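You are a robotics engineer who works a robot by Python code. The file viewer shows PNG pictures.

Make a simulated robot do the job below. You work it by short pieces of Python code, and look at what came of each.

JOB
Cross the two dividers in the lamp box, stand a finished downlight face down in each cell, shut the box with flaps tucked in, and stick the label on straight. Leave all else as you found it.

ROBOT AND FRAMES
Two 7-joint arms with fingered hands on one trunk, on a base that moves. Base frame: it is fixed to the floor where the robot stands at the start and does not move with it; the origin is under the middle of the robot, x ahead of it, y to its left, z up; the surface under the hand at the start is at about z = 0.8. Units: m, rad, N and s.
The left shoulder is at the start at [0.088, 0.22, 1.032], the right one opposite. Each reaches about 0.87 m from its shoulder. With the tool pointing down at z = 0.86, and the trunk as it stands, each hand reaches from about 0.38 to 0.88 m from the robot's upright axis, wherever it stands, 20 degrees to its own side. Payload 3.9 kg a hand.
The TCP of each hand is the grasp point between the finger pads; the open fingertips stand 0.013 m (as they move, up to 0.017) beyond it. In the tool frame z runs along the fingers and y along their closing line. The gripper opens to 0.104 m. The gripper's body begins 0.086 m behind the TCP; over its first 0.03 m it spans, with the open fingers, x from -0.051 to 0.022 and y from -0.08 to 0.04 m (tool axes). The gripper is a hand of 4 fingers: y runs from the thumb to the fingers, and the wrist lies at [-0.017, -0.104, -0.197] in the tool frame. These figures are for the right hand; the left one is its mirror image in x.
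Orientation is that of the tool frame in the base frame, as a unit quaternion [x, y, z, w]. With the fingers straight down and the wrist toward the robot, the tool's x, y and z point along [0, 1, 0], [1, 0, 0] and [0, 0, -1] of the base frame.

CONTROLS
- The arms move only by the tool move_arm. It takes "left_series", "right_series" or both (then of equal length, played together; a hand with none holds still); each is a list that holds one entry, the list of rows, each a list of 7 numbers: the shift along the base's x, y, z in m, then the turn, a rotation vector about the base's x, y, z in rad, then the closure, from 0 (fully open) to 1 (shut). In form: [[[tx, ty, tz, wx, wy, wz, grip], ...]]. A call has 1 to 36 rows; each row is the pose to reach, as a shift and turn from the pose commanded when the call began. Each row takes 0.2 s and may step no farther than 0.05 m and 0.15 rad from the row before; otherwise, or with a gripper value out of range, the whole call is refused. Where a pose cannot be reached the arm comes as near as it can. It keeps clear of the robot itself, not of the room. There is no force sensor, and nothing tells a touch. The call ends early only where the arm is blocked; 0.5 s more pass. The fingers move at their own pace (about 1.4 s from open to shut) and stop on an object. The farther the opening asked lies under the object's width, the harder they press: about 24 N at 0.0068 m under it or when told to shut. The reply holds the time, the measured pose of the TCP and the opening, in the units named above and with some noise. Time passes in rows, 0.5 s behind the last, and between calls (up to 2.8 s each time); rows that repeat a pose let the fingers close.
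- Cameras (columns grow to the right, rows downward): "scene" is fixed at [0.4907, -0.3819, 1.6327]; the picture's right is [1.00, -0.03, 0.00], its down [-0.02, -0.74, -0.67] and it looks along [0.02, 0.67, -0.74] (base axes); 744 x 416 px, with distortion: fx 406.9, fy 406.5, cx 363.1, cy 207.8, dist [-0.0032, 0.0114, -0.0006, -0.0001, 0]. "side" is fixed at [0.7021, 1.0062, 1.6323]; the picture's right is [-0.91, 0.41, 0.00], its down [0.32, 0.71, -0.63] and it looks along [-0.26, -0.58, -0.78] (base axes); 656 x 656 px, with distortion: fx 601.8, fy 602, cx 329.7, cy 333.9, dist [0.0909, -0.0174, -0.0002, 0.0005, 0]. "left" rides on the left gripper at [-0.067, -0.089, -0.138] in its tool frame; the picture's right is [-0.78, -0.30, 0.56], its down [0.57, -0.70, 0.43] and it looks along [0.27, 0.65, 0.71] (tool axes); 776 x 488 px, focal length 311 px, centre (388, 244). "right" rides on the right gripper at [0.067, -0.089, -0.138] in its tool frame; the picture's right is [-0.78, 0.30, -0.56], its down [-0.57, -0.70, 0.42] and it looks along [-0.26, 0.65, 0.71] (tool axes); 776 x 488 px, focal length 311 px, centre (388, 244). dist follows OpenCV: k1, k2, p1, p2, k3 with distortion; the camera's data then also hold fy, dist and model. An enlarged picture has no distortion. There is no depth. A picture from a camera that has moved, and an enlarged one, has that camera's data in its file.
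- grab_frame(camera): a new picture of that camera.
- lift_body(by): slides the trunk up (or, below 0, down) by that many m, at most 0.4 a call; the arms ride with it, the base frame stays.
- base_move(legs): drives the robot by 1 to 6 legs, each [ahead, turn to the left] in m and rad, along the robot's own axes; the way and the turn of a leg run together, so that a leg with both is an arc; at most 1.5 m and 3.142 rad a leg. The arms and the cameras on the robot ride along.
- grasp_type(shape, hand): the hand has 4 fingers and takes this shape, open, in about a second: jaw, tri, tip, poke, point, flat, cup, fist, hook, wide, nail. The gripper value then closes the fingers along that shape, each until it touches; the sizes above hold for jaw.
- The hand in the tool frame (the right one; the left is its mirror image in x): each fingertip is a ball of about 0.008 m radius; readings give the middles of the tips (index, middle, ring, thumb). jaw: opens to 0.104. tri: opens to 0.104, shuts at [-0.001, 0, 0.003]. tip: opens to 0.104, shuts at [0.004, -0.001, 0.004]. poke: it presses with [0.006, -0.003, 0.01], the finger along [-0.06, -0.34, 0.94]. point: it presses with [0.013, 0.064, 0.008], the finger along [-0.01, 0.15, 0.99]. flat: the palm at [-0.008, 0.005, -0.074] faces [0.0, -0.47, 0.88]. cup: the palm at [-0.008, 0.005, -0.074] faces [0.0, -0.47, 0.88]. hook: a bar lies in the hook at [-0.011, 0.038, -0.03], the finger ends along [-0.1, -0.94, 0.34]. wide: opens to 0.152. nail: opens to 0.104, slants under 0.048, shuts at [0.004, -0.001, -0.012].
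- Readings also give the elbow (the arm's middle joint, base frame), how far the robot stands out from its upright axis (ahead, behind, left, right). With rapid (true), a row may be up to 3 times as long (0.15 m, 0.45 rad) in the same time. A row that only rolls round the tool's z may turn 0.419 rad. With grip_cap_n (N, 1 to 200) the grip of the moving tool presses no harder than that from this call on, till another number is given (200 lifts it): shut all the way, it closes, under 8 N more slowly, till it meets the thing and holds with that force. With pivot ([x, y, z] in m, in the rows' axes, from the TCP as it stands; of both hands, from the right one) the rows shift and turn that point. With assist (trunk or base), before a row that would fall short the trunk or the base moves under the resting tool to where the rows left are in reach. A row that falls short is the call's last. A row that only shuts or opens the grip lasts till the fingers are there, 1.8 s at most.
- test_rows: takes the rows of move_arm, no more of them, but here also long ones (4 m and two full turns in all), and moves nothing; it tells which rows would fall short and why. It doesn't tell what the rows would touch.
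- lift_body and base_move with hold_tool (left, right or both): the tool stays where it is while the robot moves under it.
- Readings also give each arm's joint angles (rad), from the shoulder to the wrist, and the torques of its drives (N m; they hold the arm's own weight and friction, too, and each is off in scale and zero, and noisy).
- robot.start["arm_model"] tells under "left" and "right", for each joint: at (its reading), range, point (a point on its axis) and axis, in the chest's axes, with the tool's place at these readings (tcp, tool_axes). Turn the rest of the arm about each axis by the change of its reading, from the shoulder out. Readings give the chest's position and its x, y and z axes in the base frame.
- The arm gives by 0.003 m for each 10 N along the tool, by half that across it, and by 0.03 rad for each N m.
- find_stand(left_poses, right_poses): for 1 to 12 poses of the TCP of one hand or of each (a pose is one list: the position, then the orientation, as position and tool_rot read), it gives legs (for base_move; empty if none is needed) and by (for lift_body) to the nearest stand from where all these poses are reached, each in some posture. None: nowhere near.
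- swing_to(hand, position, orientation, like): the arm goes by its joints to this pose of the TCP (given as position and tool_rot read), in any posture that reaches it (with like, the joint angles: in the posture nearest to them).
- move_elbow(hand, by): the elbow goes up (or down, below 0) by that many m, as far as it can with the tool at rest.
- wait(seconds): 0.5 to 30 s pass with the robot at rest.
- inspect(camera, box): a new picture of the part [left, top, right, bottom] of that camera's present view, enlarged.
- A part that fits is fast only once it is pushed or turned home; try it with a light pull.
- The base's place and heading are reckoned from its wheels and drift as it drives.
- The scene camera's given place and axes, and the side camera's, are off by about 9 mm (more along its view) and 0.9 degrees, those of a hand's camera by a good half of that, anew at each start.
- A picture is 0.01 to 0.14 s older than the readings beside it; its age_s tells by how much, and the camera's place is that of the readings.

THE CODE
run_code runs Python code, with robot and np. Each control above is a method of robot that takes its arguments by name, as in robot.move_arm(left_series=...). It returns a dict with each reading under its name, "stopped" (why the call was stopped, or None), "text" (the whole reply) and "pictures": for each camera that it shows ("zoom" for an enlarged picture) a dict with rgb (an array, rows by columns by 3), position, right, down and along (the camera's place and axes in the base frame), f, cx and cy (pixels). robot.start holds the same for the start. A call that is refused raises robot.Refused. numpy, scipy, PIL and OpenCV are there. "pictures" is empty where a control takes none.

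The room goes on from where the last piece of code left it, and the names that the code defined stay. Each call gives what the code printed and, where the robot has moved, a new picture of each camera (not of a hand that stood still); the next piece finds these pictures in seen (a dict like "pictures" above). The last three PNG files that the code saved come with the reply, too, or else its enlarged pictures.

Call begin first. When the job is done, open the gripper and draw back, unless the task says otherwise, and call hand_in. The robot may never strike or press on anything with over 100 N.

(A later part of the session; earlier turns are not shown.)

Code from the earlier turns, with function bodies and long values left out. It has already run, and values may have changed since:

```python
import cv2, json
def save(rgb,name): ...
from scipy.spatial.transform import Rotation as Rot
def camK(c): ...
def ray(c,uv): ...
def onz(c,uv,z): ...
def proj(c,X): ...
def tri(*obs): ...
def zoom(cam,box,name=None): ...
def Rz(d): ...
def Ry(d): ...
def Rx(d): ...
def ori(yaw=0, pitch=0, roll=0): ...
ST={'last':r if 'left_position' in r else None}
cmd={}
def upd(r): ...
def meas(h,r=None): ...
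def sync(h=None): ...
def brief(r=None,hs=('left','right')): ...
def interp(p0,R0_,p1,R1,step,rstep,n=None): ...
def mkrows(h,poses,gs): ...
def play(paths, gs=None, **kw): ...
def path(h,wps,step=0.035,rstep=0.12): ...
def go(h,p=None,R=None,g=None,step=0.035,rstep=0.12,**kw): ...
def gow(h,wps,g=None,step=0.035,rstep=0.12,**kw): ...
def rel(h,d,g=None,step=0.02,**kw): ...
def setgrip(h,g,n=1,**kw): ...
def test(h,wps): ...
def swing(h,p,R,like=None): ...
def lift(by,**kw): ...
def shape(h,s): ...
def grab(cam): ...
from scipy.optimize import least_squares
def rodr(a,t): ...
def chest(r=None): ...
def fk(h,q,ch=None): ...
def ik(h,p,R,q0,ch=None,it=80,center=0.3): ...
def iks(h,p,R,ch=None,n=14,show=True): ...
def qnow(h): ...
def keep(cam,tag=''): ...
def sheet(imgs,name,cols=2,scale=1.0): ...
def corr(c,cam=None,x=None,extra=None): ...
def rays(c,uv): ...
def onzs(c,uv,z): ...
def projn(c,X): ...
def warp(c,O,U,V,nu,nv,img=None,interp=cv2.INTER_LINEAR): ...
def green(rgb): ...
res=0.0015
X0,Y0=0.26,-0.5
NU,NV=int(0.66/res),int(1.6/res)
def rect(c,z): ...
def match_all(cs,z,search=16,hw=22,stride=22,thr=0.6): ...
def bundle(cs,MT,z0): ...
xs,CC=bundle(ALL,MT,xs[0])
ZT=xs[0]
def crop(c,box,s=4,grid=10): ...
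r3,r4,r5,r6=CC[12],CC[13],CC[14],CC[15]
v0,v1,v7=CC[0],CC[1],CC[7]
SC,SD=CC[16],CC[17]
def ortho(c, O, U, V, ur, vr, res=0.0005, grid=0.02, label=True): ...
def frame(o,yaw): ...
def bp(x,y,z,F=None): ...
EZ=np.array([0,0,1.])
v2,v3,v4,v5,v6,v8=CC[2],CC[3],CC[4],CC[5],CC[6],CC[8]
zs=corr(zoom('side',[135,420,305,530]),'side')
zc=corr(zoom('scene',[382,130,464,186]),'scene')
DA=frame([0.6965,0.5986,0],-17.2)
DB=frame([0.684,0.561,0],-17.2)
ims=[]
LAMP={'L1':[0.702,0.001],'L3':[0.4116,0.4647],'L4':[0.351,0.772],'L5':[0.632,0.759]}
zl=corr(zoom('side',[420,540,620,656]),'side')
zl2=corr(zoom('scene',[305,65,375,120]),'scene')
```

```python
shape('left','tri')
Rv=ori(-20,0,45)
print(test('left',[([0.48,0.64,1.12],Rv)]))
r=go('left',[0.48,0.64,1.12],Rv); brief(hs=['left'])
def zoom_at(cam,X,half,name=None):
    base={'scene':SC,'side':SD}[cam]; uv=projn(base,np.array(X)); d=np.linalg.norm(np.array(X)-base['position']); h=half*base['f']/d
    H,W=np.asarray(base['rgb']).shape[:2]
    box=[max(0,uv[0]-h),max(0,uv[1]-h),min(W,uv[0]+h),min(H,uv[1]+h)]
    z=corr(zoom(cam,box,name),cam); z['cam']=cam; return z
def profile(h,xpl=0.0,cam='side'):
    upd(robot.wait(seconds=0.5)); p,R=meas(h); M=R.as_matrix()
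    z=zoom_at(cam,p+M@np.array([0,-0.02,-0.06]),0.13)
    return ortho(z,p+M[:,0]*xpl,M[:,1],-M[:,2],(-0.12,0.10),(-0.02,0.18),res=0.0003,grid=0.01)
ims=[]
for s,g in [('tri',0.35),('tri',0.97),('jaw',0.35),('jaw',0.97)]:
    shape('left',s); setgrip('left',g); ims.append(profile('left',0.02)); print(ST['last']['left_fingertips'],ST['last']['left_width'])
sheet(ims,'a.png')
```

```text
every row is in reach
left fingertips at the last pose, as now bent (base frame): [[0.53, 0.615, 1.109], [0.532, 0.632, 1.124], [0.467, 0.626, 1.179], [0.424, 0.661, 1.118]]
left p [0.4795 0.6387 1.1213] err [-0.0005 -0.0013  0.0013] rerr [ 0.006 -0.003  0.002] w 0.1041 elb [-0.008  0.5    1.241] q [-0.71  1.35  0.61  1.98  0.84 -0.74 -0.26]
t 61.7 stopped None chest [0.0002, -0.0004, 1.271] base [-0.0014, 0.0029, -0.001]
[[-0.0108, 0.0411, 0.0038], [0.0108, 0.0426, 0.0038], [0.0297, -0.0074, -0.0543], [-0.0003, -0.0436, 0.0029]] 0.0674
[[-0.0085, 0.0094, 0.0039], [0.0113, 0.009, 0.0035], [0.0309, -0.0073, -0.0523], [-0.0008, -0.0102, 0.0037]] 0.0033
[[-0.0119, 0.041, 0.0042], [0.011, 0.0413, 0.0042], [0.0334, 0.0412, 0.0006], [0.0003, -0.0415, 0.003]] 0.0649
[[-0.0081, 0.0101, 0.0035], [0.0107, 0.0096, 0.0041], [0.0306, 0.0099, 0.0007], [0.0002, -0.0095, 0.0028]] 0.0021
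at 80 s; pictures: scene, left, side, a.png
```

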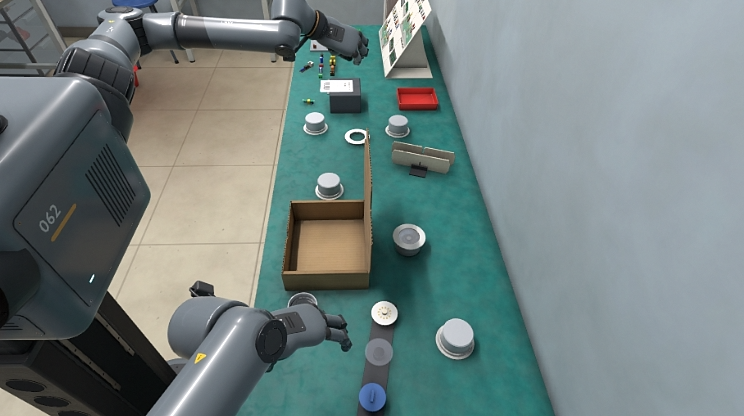

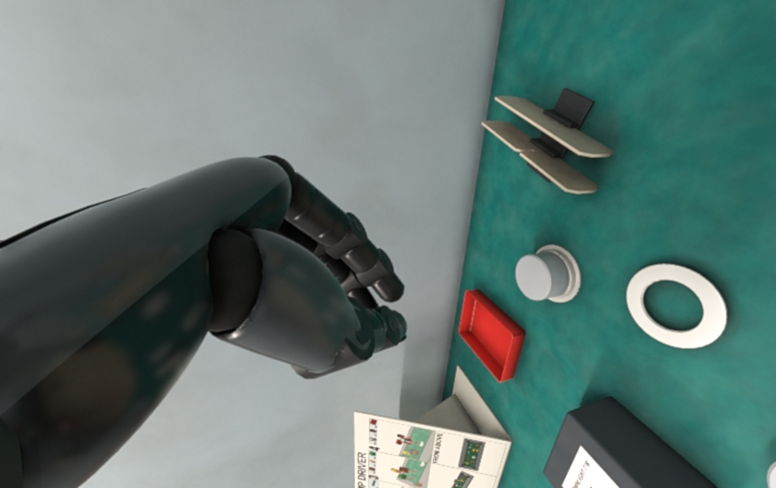

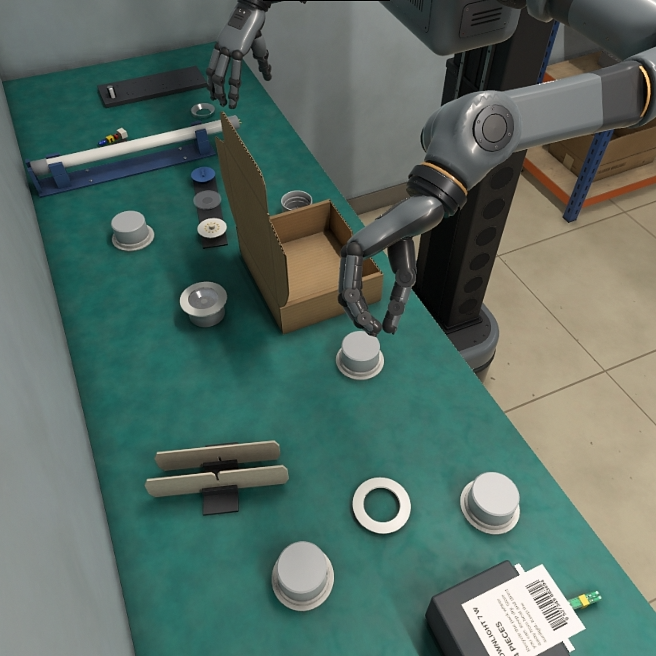

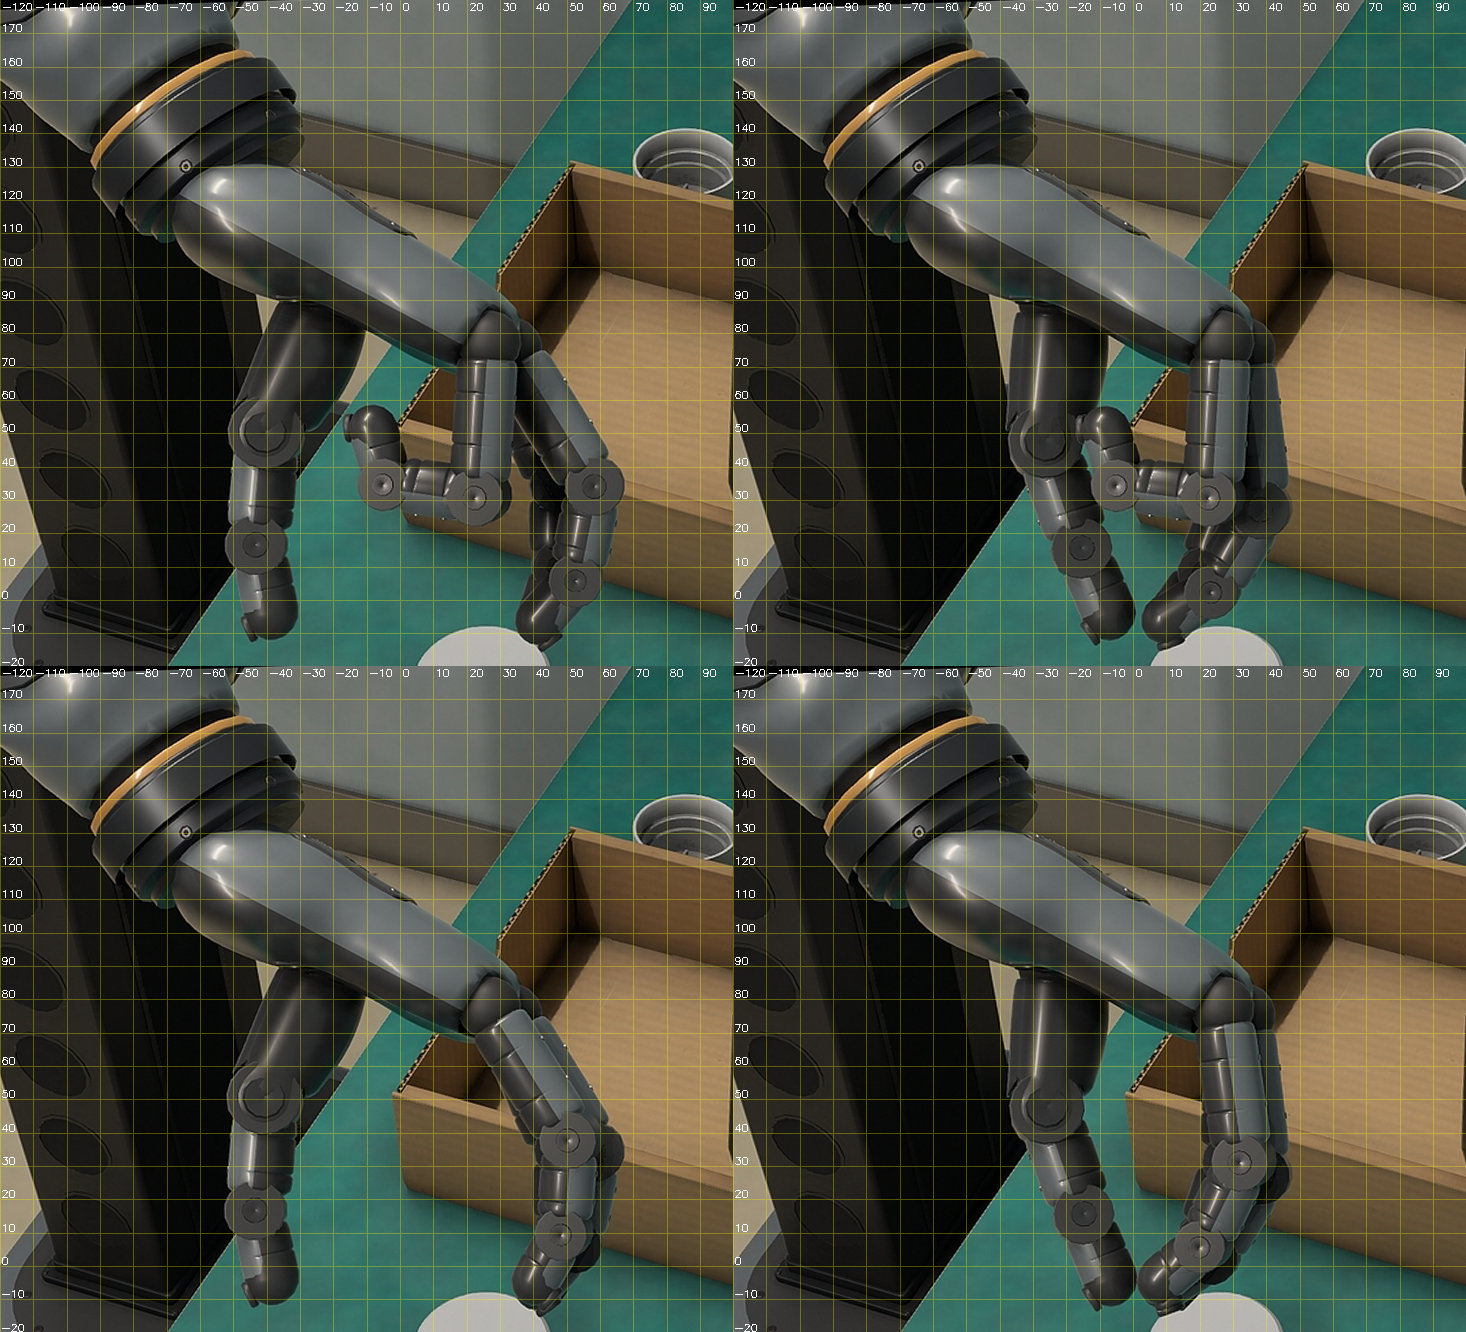

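```python
setgrip('left',0.0)
go('left',[0.42,0.52,1.08],ori(15,-5)); go('right',[0.42,-0.25,1.08],ori(15,-5)); brief()
r=upd(robot.base_move(legs=[[-0.36,0],[0,0.785],[0.338,0],[0,-0.765],[0.06,0]])); sync(); print(r['text'])
```

```text
left p [0.4185 0.519  1.0791] err [-0.0015 -0.001  -0.0009] rerr [ 0.003 -0.001  0.002] w 0.1032 elb [-0.017  0.497  1.218] q [-0.64  1.24  0.68  2.17  1.16 -1.24  0.5 ]
right p [ 0.4197 -0.2495  1.0807] err [-0.0003  0.0005  0.0007] rerr [ 0.    -0.002 -0.002] w 0.1034 elb [ 0.08  -0.489  1.392] q [ 0.72  2.04 -0.8   2.31 -1.51  0.74 -2.71]
t 85.6 stopped None chest [-0.0007, 0.0, 1.2713] base [-0.0014, 0.0029, -0.001]
time_s: 94.9
left_position: [0.3412, 0.7756, 1.0796]
left_tool_rot: [0.595, 0.803, -0.037, -0.025]
left_width: 0.1032
left_shape: jaw
left_fingertips: [[-0.0122, 0.0573, 0.0026], [0.0108, 0.0594, 0.004], [0.0358, 0.0592, -0.0001], [-0.0003, -0.0603, 0.0007]]
left_joint angles: [-0.632, 1.243, 0.679, 2.168, 1.171, -1.246, 0.494]
left_joint torques: [3.86, 10.63, 12.09, 1.88, -1.06, 0.41, 0.0]
left_elbow: [-0.093, 0.7392, 1.2121]
right_position: [0.3682, 0.0086, 1.0809]
right_tool_rot: [0.594, 0.804, -0.033, -0.027]
right_width: 0.1034
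right_shape: jaw
right_fingertips: [[0.0126, 0.0588, 0.0031], [-0.011, 0.0595, 0.0042], [-0.0353, 0.0599, 0.0], [-0.0002, -0.0601, 0.001]]
right_joint angles: [0.714, 2.033, -0.794, 2.307, -1.51, 0.74, -2.704]
right_joint torques: [8.77, 8.55, 9.66, -1.5, 0.54, -0.66, 0.1]
right_elbow: [0.0402, -0.2419, 1.394]
trunk travel left (down, up): [-0.724, 0.216]
robot x, y, heading: [-0.0609, 0.2434, 0.04]
stands out: [0.502, 0.238, 0.581, 0.566]
chest position: [-0.0591, 0.2404, 1.2717]
chest axes: [[0.9994, 0.036, 0.0002], [-0.036, 0.9994, 0.0], [-0.0002, 0.0, 1.0]]
at 95 s; pictures: scene, right, left, side
```

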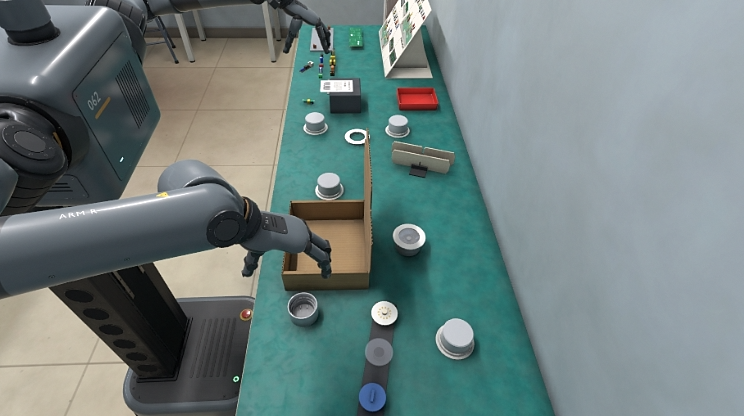

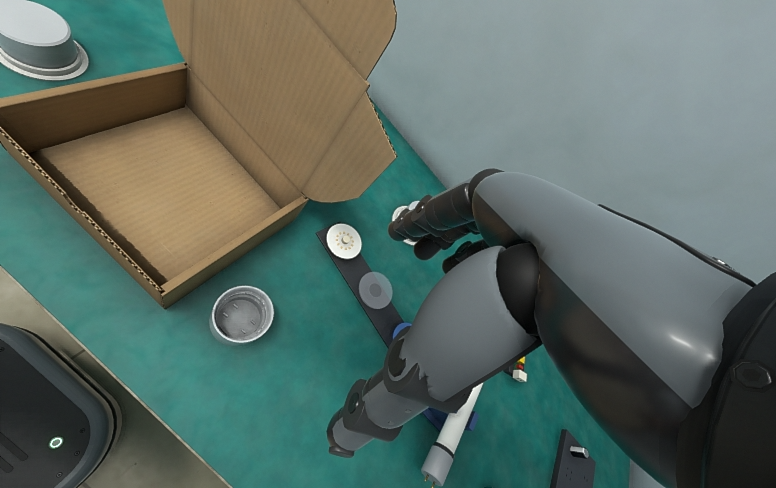

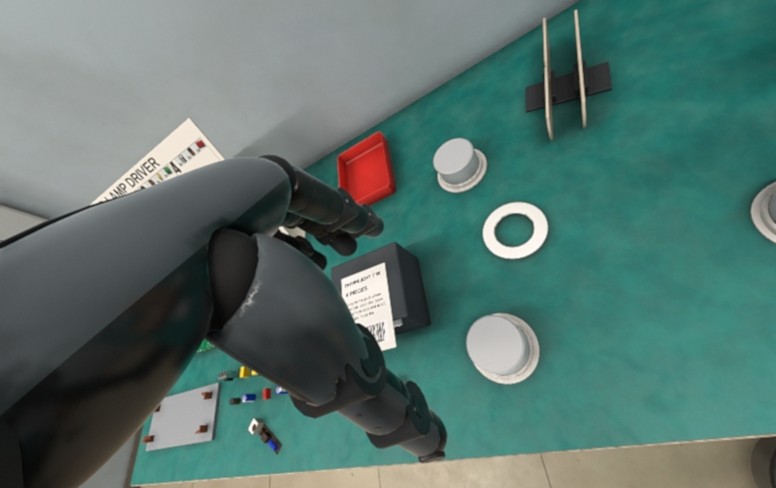

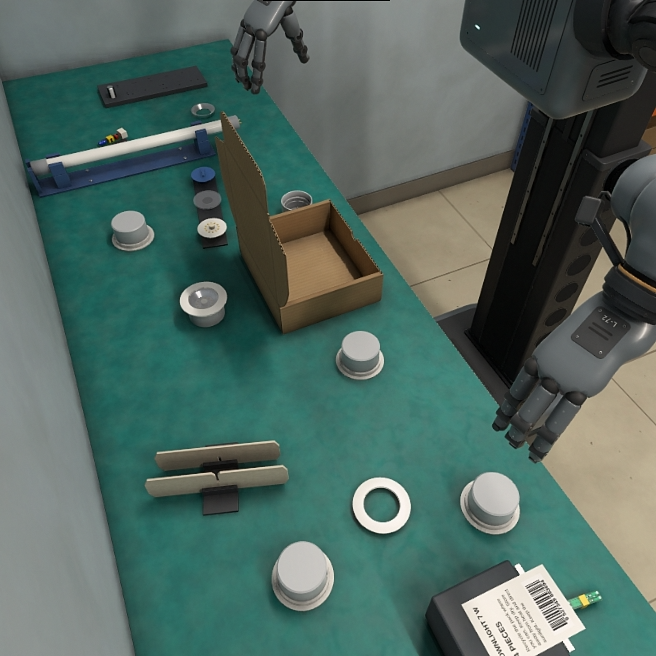

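```python
RR=[rect(c,ZT) for c in CC]
W=[cv2.erode(m,np.ones((7,7),np.uint8))*(1.0 if c['cam']!='scene' else 0.3) for (a,m),c in zip(RR,CC)]
MAPW=sum(W); MAP=sum(a*w for (a,m),w in zip(RR,W))/(MAPW+1e-6); MAP=MAP.astype(np.float32); MAPM=(MAPW>0.5).astype(np.float32)
TW={'R':Rot.identity(),'t':np.zeros(3)}
corr0=corr
def corr(c,cam=None,x=None,extra=None):
    cam=cam or c['cam']; d=corr0(c,cam,x,extra); d['cam']=cam
    if cam in('left','right'):
        d['position']=TW['R'].apply(d['position'])+TW['t']
        for k in('right','down','along'): d[k]=TW['R'].apply(d[k])
    return d
def meas(h,r=None):
    r=r or ST['last']; return TW['R'].apply(np.array(r[h+'_position'],float))+TW['t'],TW['R']*Rot.from_quat(r[h+'_tool_rot'])
def chest(r=None):
    r=r or ST['last']; return TW['R'].apply(np.array(r['chest position']))+TW['t'],TW['R'].as_matrix()@np.array(r['chest axes']).T
def mkrows(h,poses,gs):
    p0,R_=cmd[h]; Ti=TW['R'].inv()
    return [[*map(float,Ti.apply(p-p0)),*map(float,Ti.apply((R*R_.inv()).as_rotvec())),float(g)] for (p,R),g in zip(poses,gs)]
def swing(h,p,R,like=None):
    kw={'like':list(map(float,like))} if like is not None else {}
    Ti=TW['R'].inv()
    r=upd(robot.swing_to(hand=h,position=list(map(float,Ti.apply(np.array(p,float)-TW['t']))),orientation=list(map(float,(Ti*R).as_quat())),**kw))
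    cmd[h]=(np.array(p,float),R)
    if r['stopped']: print('STOPPED',r['stopped']); sync(h)
    return r
def match_map(c,search=16,hw=22,stride=16,thr=0.6):
    A,MA=rect(c,ZT); out=[]
    for v in range(hw+search,NV-hw-search,stride):
        for u in range(hw+search,NU-hw-search,stride):
            if MA[v-hw:v+hw,u-hw:u+hw].mean()<0.98 or MAPM[v-hw:v+hw,u-hw:u+hw].mean()<0.95: continue
            s=cv2.matchTemplate(MAP[v-hw-search:v+hw+search,u-hw-search:u+hw+search],A[v-hw:v+hw,u-hw:u+hw],cv2.TM_CCOEFF_NORMED)
            _,mx,_,(a,b)=cv2.minMaxLoc(s)
            if mx<thr or min(a,b)==0 or max(a,b)==2*search: continue
            da=0.5*(s[b,a-1]-s[b,a+1])/(s[b,a-1]-2*mx+s[b,a+1]); db=0.5*(s[b-1,a]-s[b+1,a])/(s[b-1,a]-2*mx+s[b+1,a])
            PA=np.array([X0+u*res,Y0+v*res,ZT]); out.append((PA,PA+np.array([a+da-search,b+db-search,0])*res))
    return out
def relocate(raws,search=16):
    M=[]
    for c in raws:
        m=match_map(corr(c),search); print(c['cam'],len(m),np.median([b-a for a,b in m],0) if m else None); M+=m
    A=np.array([m[0] for m in M]);Bq=np.array([m[1] for m in M])
    f=lambda x:((Rot.from_rotvec([0,0,x[2]]).apply(A)+[x[0],x[1],0]-Bq)[:,:2]).ravel()
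    s=least_squares(f,np.zeros(3),loss='cauchy',f_scale=0.001); print('dx,dy,dth',s.x,'res',np.median(np.abs(s.fun)))
    dR=Rot.from_rotvec([0,0,s.x[2]]); dt=np.array([s.x[0],s.x[1],0])
    TW['R'],TW['t']=dR*TW['R'],dR.apply(TW['t'])+dt
    for h in cmd: cmd[h]=(dR.apply(cmd[h][0])+dt,dR*cmd[h][1])
raws=[keep('left'),keep('right')]
relocate(raws,search=24)
go('left',[0.50,0.62,1.03],ori(30,-10)); go('right',[0.47,-0.12,1.05],ori(0,-15))
robot.wait(seconds=0.5); raws+=[keep('left'),keep('right')]
relocate(raws,search=6); relocate(raws,search=4); print(TW['R'].as_rotvec(),TW['t']); brief()
```

```text
left 132 [ 0.0002 -0.0037  0.    ]
right 56 [-0.0015 -0.0023  0.    ]
dx,dy,dth [-0.0018 -0.0016 -0.0034] res 0.0002947498242633073
left 147 [-0.0001 -0.0002  0.    ]
right 67 [0.0003 0.001  0.    ]
left 135 [ 0.0009 -0.0002  0.    ]
right 136 [0.0004 0.0003 0.    ]
dx,dy,dth [ 0.0004  0.0002 -0.0001] res 0.00040410871026075323
left 144 [-0.0005 -0.0002  0.    ]
right 65 [-0.0001  0.0008  0.    ]
left 134 [ 0.0005 -0.0004  0.    ]
right 138 [0.0001 0.0001 0.    ]
dx,dy,dth [ 0. -0.  0.] res 0.0004069350904842479
[ 0.      0.     -0.0035] [-0.0014 -0.0015  0.    ]
left p [0.501  0.6178 1.0303] err [ 0.0005 -0.0023  0.0003] rerr [0.002 0.001 0.003] w 0.1032 elb [0.107 0.732 1.207] q [ 0.5   1.28 -0.53  1.97  0.91 -1.43  1.18]
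right p [ 0.4712 -0.1217  1.0497] err [ 0.0008 -0.0018 -0.0003] rerr [-0.003 -0.001 -0.003] w 0.1034 elb [ 0.106 -0.255  1.32 ] q [ 0.72  1.69 -0.82  1.7  -1.54  1.05 -2.84]
t 101.0 stopped None chest [-0.0595, 0.2409, 1.2704] base [-0.0611, 0.2433, 0.04]
at 101 s; pictures: scene, right, left, side
```

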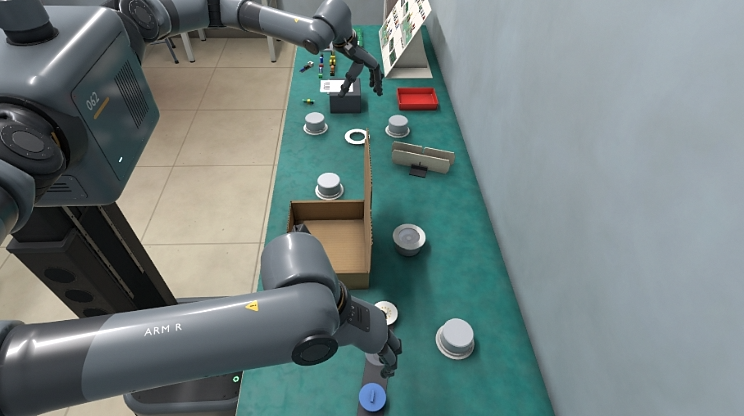

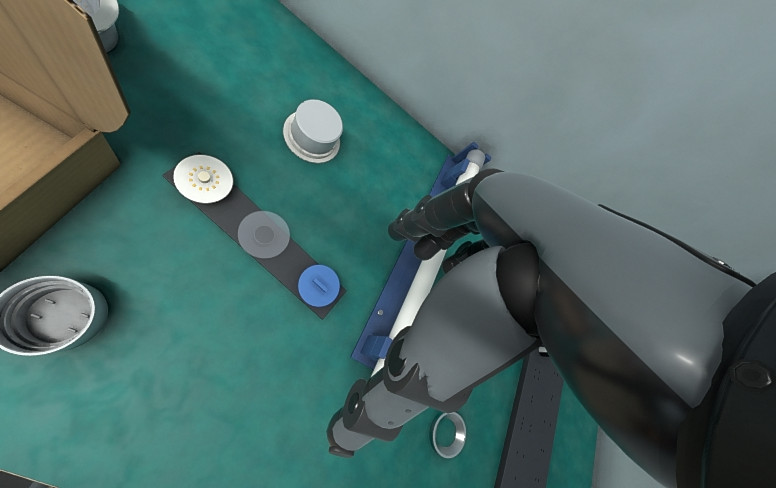

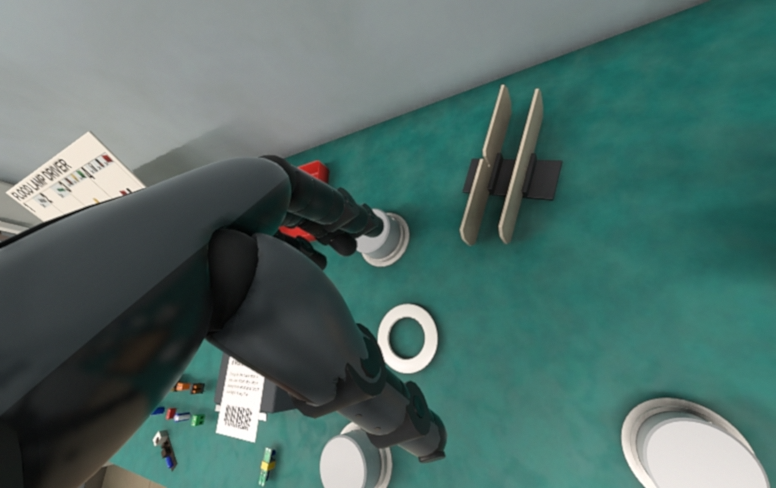

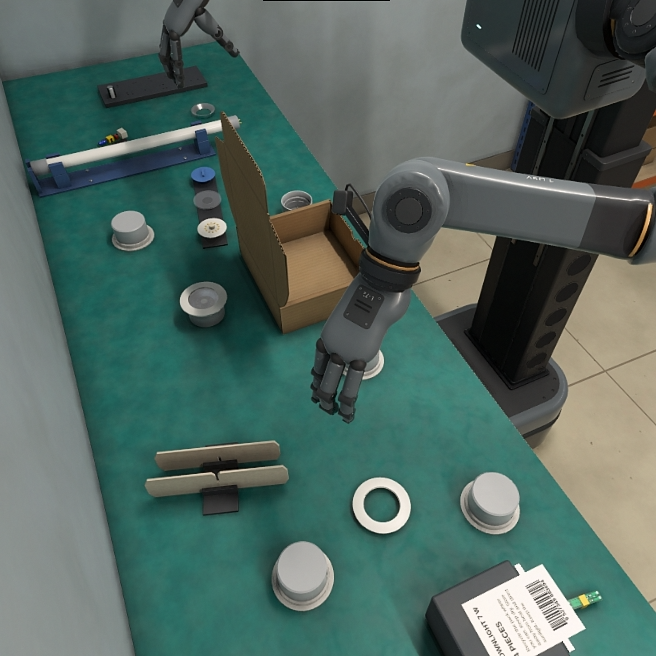

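```python
def avg(h,n=3):
    ps=[];Rs=[]
    for i in range(n):
        r=upd(robot.wait(seconds=0.5)); p,R=meas(h,r); ps.append(p);Rs.append(R.as_quat())
    return np.mean(ps,0),Rot.from_quat(Rs).mean()
def trim(h,n=3,show=True):
    p,R=cmd[h]; cmd[h]=avg(h,n); e=cmd[h][0]-p
    go(h,p,R)
    if show: print('trim',h,(e*1000).round(1))
def view(cam):
    c=corr(grab(cam),cam); return c
def hzoom(cam,X,half):
    c=view(cam); uv=projn(c,np.array(X,float)); d=(np.array(X)-c['position'])@c['along']; h=half*c['f']/d
    box=[max(0,uv[0]-h*1.59),max(0,uv[1]-h),min(776,uv[0]+h*1.59),min(488,uv[1]+h)]
    return corr(zoom(cam,box),cam)
def mark(c,pts,col=(255,0,0),lines=None,rad=3):
    im=np.array(c['rgb']).astype(np.uint8).copy()
    for P in pts:
        uv=projn(c,np.array(P,float))
        if np.all(np.isfinite(uv)): cv2.circle(im,(int(round(uv[0])),int(round(uv[1]))),rad,col,1,cv2.LINE_AA)
    for L in (lines or []):
        uv=projn(c,np.array(L,float))
        if np.all(np.isfinite(uv)): cv2.polylines(im,[(uv*16).astype(np.int32)],False,col,1,cv2.LINE_AA,4)
    return im
def tips(h):
    p,R=meas(h); return p+R.apply(np.array(ST['last'][h+'_fingertips']))
gA=bp(-0.036,0,0.845,DA); RA=ori(72.8,0)
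print(test('left',[(gA+[0,0,0.10],RA),(gA,RA),(gA+[0,0,0.12],RA),(bp(0.0015,0.25,0.97),ori(20,0)),(bp(0.0015,0.036,0.97),ori(1.1,0)),(bp(0.0015,0.036,0.845),ori(1.1,0))]))
go('right',[0.45,-0.18,1.08],ori(-10,-10))
go('left',gA+[0,0,0.10],RA,g=0.85); go('left',gA+[0,0,0.035],RA); trim('left'); brief(hs=['left'])
zs=zoom_at('side',gA+[0,0,0.02],0.11); zc=zoom_at('scene',gA+[0,0,0.02],0.07); lv=view('left')
LA=[[bp(-0.0935,0,0.855,DA),bp(0.0935,0,0.855,DA)]]
sheet([mark(zs,tips('left'),lines=LA),mark(zc,tips('left'),lines=LA),mark(lv,tips('left'),lines=LA)],'a.png')
```

```text
every row is in reach
left fingertips at the last pose, as now bent (base frame): [[0.475, 0.27, 0.842], [0.476, 0.293, 0.841], [0.476, 0.317, 0.845], [0.358, 0.28, 0.844]]
trim left [-0.3 -2.1  0.9]
left p [0.6628 0.6089 0.8801] err [ 0.0007 -0.0003  0.0001] rerr [-0.002  0.    -0.   ] w 0.014 elb [0.275 0.527 1.148] q [ 1.01  0.44 -0.98  0.6   0.48 -1.31  1.72]
t 106.8 stopped None chest [-0.0583, 0.2416, 1.2707] base [-0.0612, 0.2433, 0.04]
at 107 s; pictures: scene, right, left, side, a.png
```

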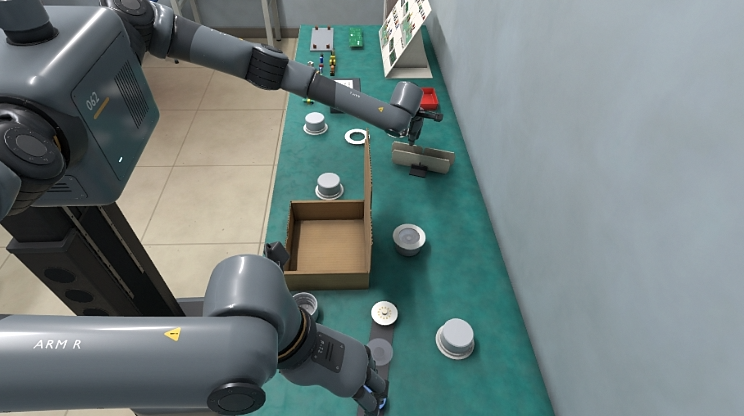

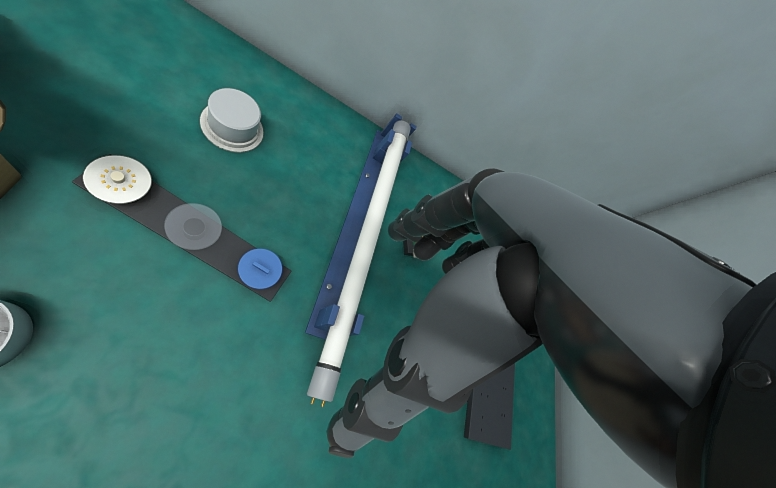

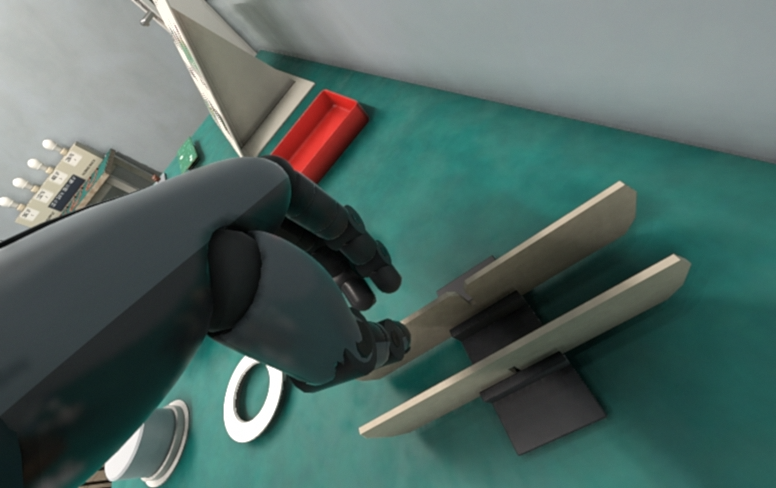

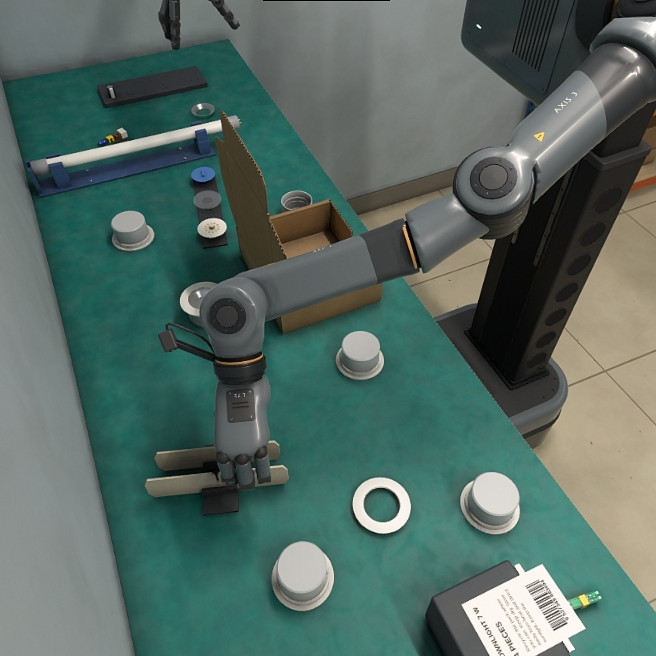

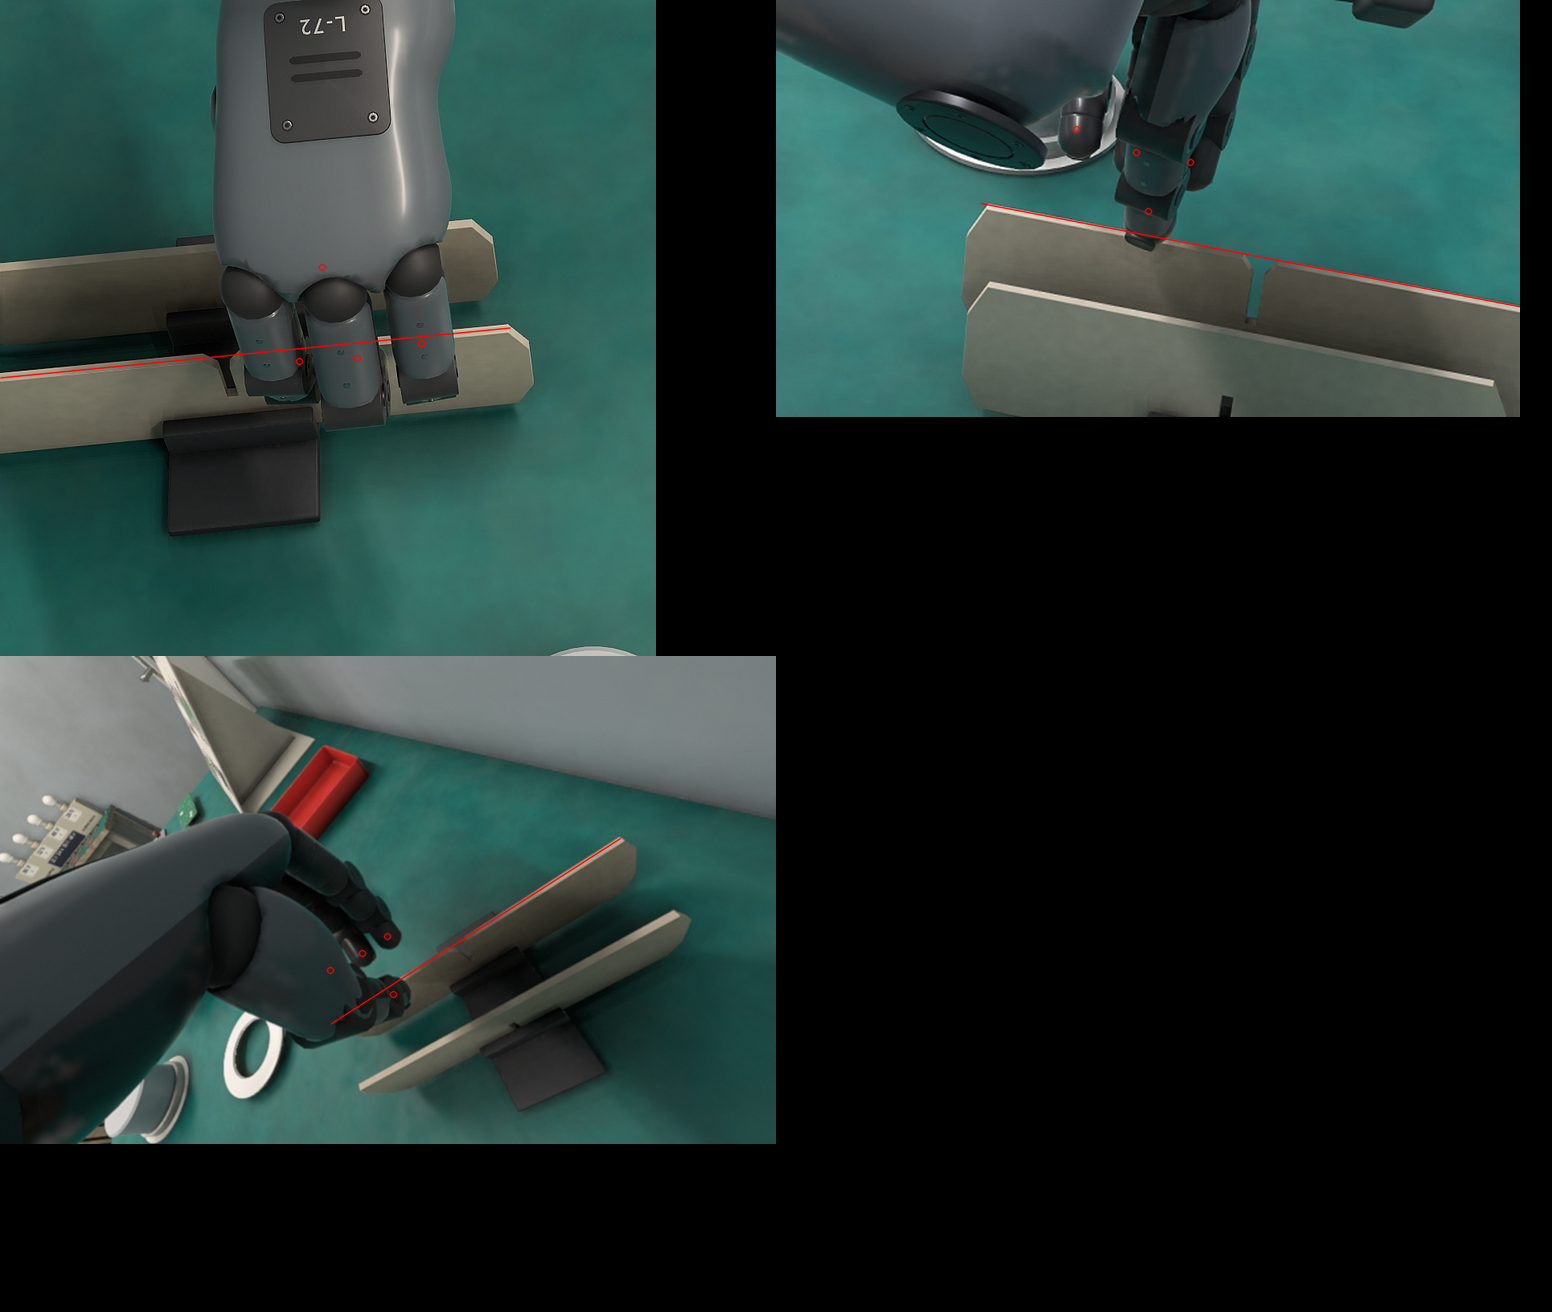

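```python
def armpts(h,q=None):
    q=qnow(h) if q is None else q
    p,R,pts,axs=fk(h,q)
    # wrist housing: where axis 5 meets axis 6
    A=np.c_[axs[4],-axs[5]]; s=np.linalg.lstsq(A,pts[5]-pts[4],rcond=None)[0]; w5=pts[4]+s[0]*axs[4]
    sx=-1 if h=='left' else 1
    segs=[(pts[1],pts[3],0.06),(pts[3],pts[4],0.06),(pts[4],w5,0.045),(w5,pts[5],0.05),(pts[5],p+R@[-sx*0.017,-0.055,-0.13],0.04),(p+R@[sx*0.067,-0.089,-0.138],p+R@[sx*0.05,-0.105,-0.17],0.022)]
    return segs
def lidpts(ang=90):
    s,y=np.meshgrid(np.arange(0,0.253,0.01),np.arange(-0.162,0.163,0.0108)); s=s.ravel();y=y.ravel()
    ok=(np.abs(y)<=0.103)|((s<0.18)&(s>0.02)); a=np.radians(ang)
    return np.array([bp(0.098-si*np.cos(a),yi,0.87+si*np.sin(a)) for si,yi in zip(s[ok],y[ok])])
LIDP=lidpts()
def clear(h,q=None,P=None):
    P=LIDP if P is None else P; out=[]
    for a,b,rad in armpts(h,q):
        t=np.clip((P-a)@(b-a)/((b-a)@(b-a)),0,1); out.append(np.linalg.norm(P-(a+t[:,None]*(b-a)),axis=1).min()-rad)
    return np.array(out).round(3)
print(clear('left')); 
for s in armpts('left'): print(s)
go('left',gA,RA,step=0.01); brief(hs=['left']); print(clear('left'))
setgrip('left',1.0,grip_cap_n=15); upd(robot.wait(seconds=0.5)); print(ST['last']['left_width'],ST['last']['left_fingertips']); brief(hs=['left'])
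zs=zoom_at('side',gA+[0,0,0.0],0.11); zc=zoom_at('scene',gA+[0.03,0,0.0],0.07)
sheet([mark(zs,tips('left'),lines=LA),mark(zc,tips('left'),lines=LA)],'a.png')
```

```text
[0.229 0.133 0.041 0.054 0.115 0.168]
(array([0.0211, 0.4633, 1.28  ]), array([0.2737, 0.5274, 1.1513]), 0.06)
(array([0.2737, 0.5274, 1.1513]), array([0.378 , 0.5282, 1.1075]), 0.06)
(array([0.378 , 0.5282, 1.1075]), array([0.5922, 0.472 , 1.0392]), 0.045)
(array([0.5922, 0.472 , 1.0392]), array([0.6153, 0.5158, 1.0757]), 0.05)
(array([0.6153, 0.5158, 1.0757]), array([0.6297, 0.563 , 1.0091]), 0.04)
(array([0.7001, 0.5059, 1.0173]), array([0.6791, 0.4957, 1.0493]), 0.022)
left p [0.6623 0.6122 0.8445] err [ 0.0002  0.003  -0.0005] rerr [ 0.004 -0.003 -0.   ] w 0.014 elb [0.284 0.488 1.16 ] q [ 1.15  0.34 -1.67  0.33  1.12 -1.08  1.78]
t 108.1 stopped None chest [-0.0585, 0.2421, 1.2713] base [-0.0612, 0.2433, 0.04]
[0.21  0.114 0.032 0.052 0.11  0.167]
0.0002 [[-0.0073, 0.0048, 0.004], [0.0111, 0.0056, 0.0024], [0.0298, 0.0043, 0.0015], [-0.0002, -0.0089, 0.0032]]
left p [0.6634 0.6119 0.8438] err [ 0.0013  0.0027 -0.0012] rerr [ 0.008 -0.003 -0.   ] w 0.0002 elb [0.284 0.488 1.16 ] q [ 1.15  0.34 -1.67  0.33  1.11 -1.08  1.78]
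t 109.7 stopped None chest [-0.0583, 0.2416, 1.2712] base [-0.0612, 0.2433, 0.04]
at 110 s; pictures: scene, left, side, a.png
```

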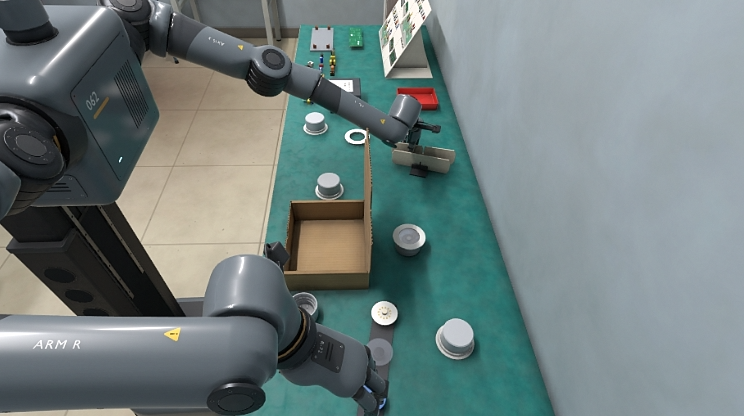

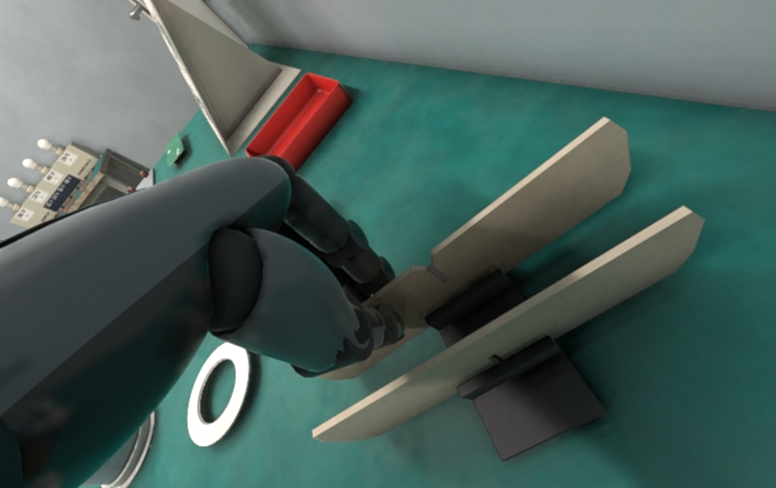

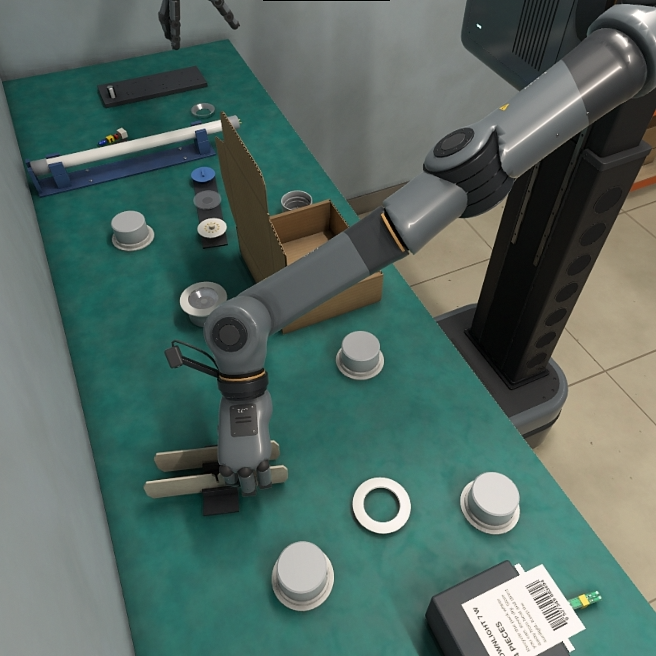

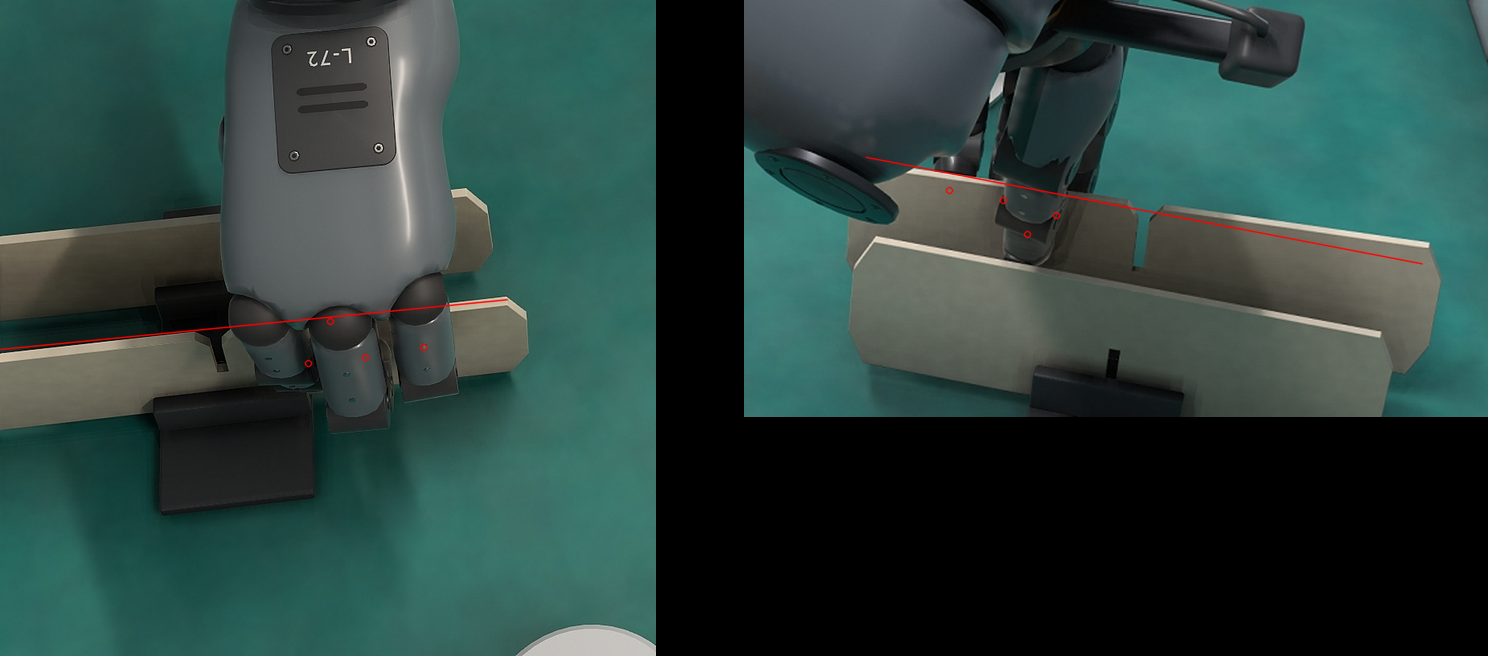

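```python
rel('left',[0,0,0.03],step=0.008); rel('left',[0,0,0.07]); 
go('left',[0.55,0.60,0.96],ori(30,0)); go('left',[0.47,0.58,0.95],ori(1.1,0)); trim('left'); brief(hs=['left'])
def divpoly(L,up):
    h=0.052; a=L/2
    if up: P=[(-a+.0055,0),(a-.0055,0),(a,.013),(a,h-.013),(a-.0055,h),(.006,h),(.0018,h-.006),(.0018,h/2),(-.0018,h/2),(-.0018,h-.006),(-.006,h),(-a+.0055,h),(-a,h-.013),(-a,.013)]
    else: P=[(-a+.0055,0),(-.006,0),(-.0018,.006),(-.0018,h/2),(.0018,h/2),(.0018,.006),(.006,0),(a-.0055,0),(a,.013),(a,h-.013),(a-.0055,h),(-a+.0055,h),(-a,h-.013),(-a,.013)]
    return np.array(P)
PA_,PB_=divpoly(0.198,True),divpoly(0.178,False)
def prism_edges(poly,th,p,R,campos):
    # local: x along, y thickness, z up
    cl=R.inv().apply(campos-p); s=1 if cl[1]>0 else -1; E=[]
    for i in range(len(poly)):
        a,b=poly[i],poly[(i+1)%len(poly)]; n=np.array([b[1]-a[1],-(b[0]-a[0])]); 
        vis=n@(cl[[0,2]]-a)>0
        E.append((np.array([a[0],s*th/2,a[1]]),np.array([b[0],s*th/2,b[1]])))
        if vis and np.linalg.norm(b-a)>0.03: E.append((np.array([a[0],-s*th/2,a[1]]),np.array([b[0],-s*th/2,b[1]])))
    return E
from scipy.ndimage import map_coordinates
def fit_edges(cs,edgefn,p,R,searches=(0.006,0.004,0.002,0.001,0.0008),dof=[1,1,1,1,1,1],dark=45,ds=0.003,minc=6,verbose=True):
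    ims=[cv2.GaussianBlur(np.asarray(c['rgb']).astype(np.float32),(0,0),1.0) for c in cs]; dof=np.array(dof,float)
    for sr in searches:
        obs=[]
        for c,im in zip(cs,ims):
            Ls=[];Ns=[];Qs=[]; sc=c['f']/max(0.05,(p-c['position'])@c['along'])
            for a,b in edgefn(p,R,c['position']):
                n=max(1,int(np.linalg.norm(b-a)/ds)); t=(np.arange(n)+.5)/n; L=a+t[:,None]*(b-a)
                uv=projn(c,p+R.apply(L)); d=projn(c,p+R.apply(L+(b-a)*1e-3))-uv
                if not np.all(np.isfinite(uv)): continue
                d/=np.linalg.norm(d,axis=1)[:,None]+1e-12; nr=np.c_[-d[:,1],d[:,0]]
                w=max(2.5,sr*sc); o=np.arange(-w-1,w+1.01,0.5)
                for Lk,u,nn in zip(L,uv,nr):
                    if not(w+2<u[0]<im.shape[1]-w-2 and w+2<u[1]<im.shape[0]-w-2): continue
                    q=u+o[:,None]*nn; pr=np.stack([map_coordinates(im[...,k],[q[:,1],q[:,0]],order=1) for k in range(3)],1)
                    g=np.linalg.norm(pr[2:]-pr[:-2],axis=1); gw=g*np.exp(-0.5*(o[1:-1]/w)**2); k=gw.argmax()
                    if g[k]<minc or k==0 or k==len(g)-1: continue
                    sidec=[pr[max(0,k-4)],pr[min(len(pr)-1,k+6)]]
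                    if dark and any((s.max()-s.min()<12 and s.max()<dark*2.2) or s.max()<dark*0.6 for s in sidec): continue
                    den=g[k-1]-2*g[k]+g[k+1]; dk=np.clip(0.5*(g[k-1]-g[k+1])/den,-1,1) if den<0 else 0
                    Ls.append(Lk);Ns.append(nn);Qs.append(u+(o[k+1]+0.5*dk)*nn)
            if Ls: obs.append((c,np.array(Ls),np.array(Ns),np.array(Qs),sc))
        def f(x):
            x=x*dof; Rn=Rot.from_rotvec(x[3:])*R
            return np.concatenate([((projn(c,p+x[:3]+Rn.apply(L))-Q)*N).sum(1)/sc for c,L,N,Q,sc in obs]+[x*1e-3])
        s=least_squares(f,np.zeros(6),loss='cauchy',f_scale=max(sr/5,0.0003),x_scale=[.001]*3+[.02]*3); x=s.x*dof
        p=p+x[:3];R=Rot.from_rotvec(x[3:])*R
    if verbose: print('fit n',[len(o[1]) for o in obs],'res mm',(np.median(np.abs(s.fun))*1000).round(2),'p',p,'rpy',R.as_euler('xyz',degrees=True).round(2))
    return p,R
def draw_model(c,edgefn,p,R,col=(255,0,0)):
    return mark(c,[],col=col,lines=[[p+R.apply(a),p+R.apply(b)] for a,b in edgefn(p,R,c['position'])])
EA=lambda p,R,cp: prism_edges(PA_,0.003,p,R,cp); EB=lambda p,R,cp: prism_edges(PB_,0.003,p,R,cp)
pt,Rt=avg('left')
Rg=Rz(-17.2)*Ry(-2.5); pg=bp(0,0,0.805,DA)
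Ain=(RA.inv().apply(pg-gA),RA.inv()*Rg)
p,R=pt+Rt.apply(Ain[0]),Rt*Ain[1]
cs=[view('left'),zoom_at('side',p+[0,0,0.025],0.11),zoom_at('scene',p+[0,0,0.025],0.09)]
p,R=fit_edges(cs,EA,p,R)
sheet([draw_model(c,EA,p,R) for c in cs],'a.png')
```

```text
trim left [ 1.1  1.1 -1.9]
left p [0.4687 0.5806 0.9503] err [-0.0013  0.0006  0.0003] rerr [-0.003 -0.    -0.   ] w 0.0002 elb [0.074 0.754 1.268] q [ 0.52  1.56 -1.    2.13  0.65 -0.73  1.16]
t 117.8 stopped None chest [-0.0586, 0.2422, 1.2713] base [-0.0611, 0.2433, 0.04]
fit n [121, 30, 71] res mm 0.34 p [0.468  0.5369 0.9206] rpy [  1.1  -10.67 -86.98]
at 119 s; pictures: scene, left, side, a.png
```

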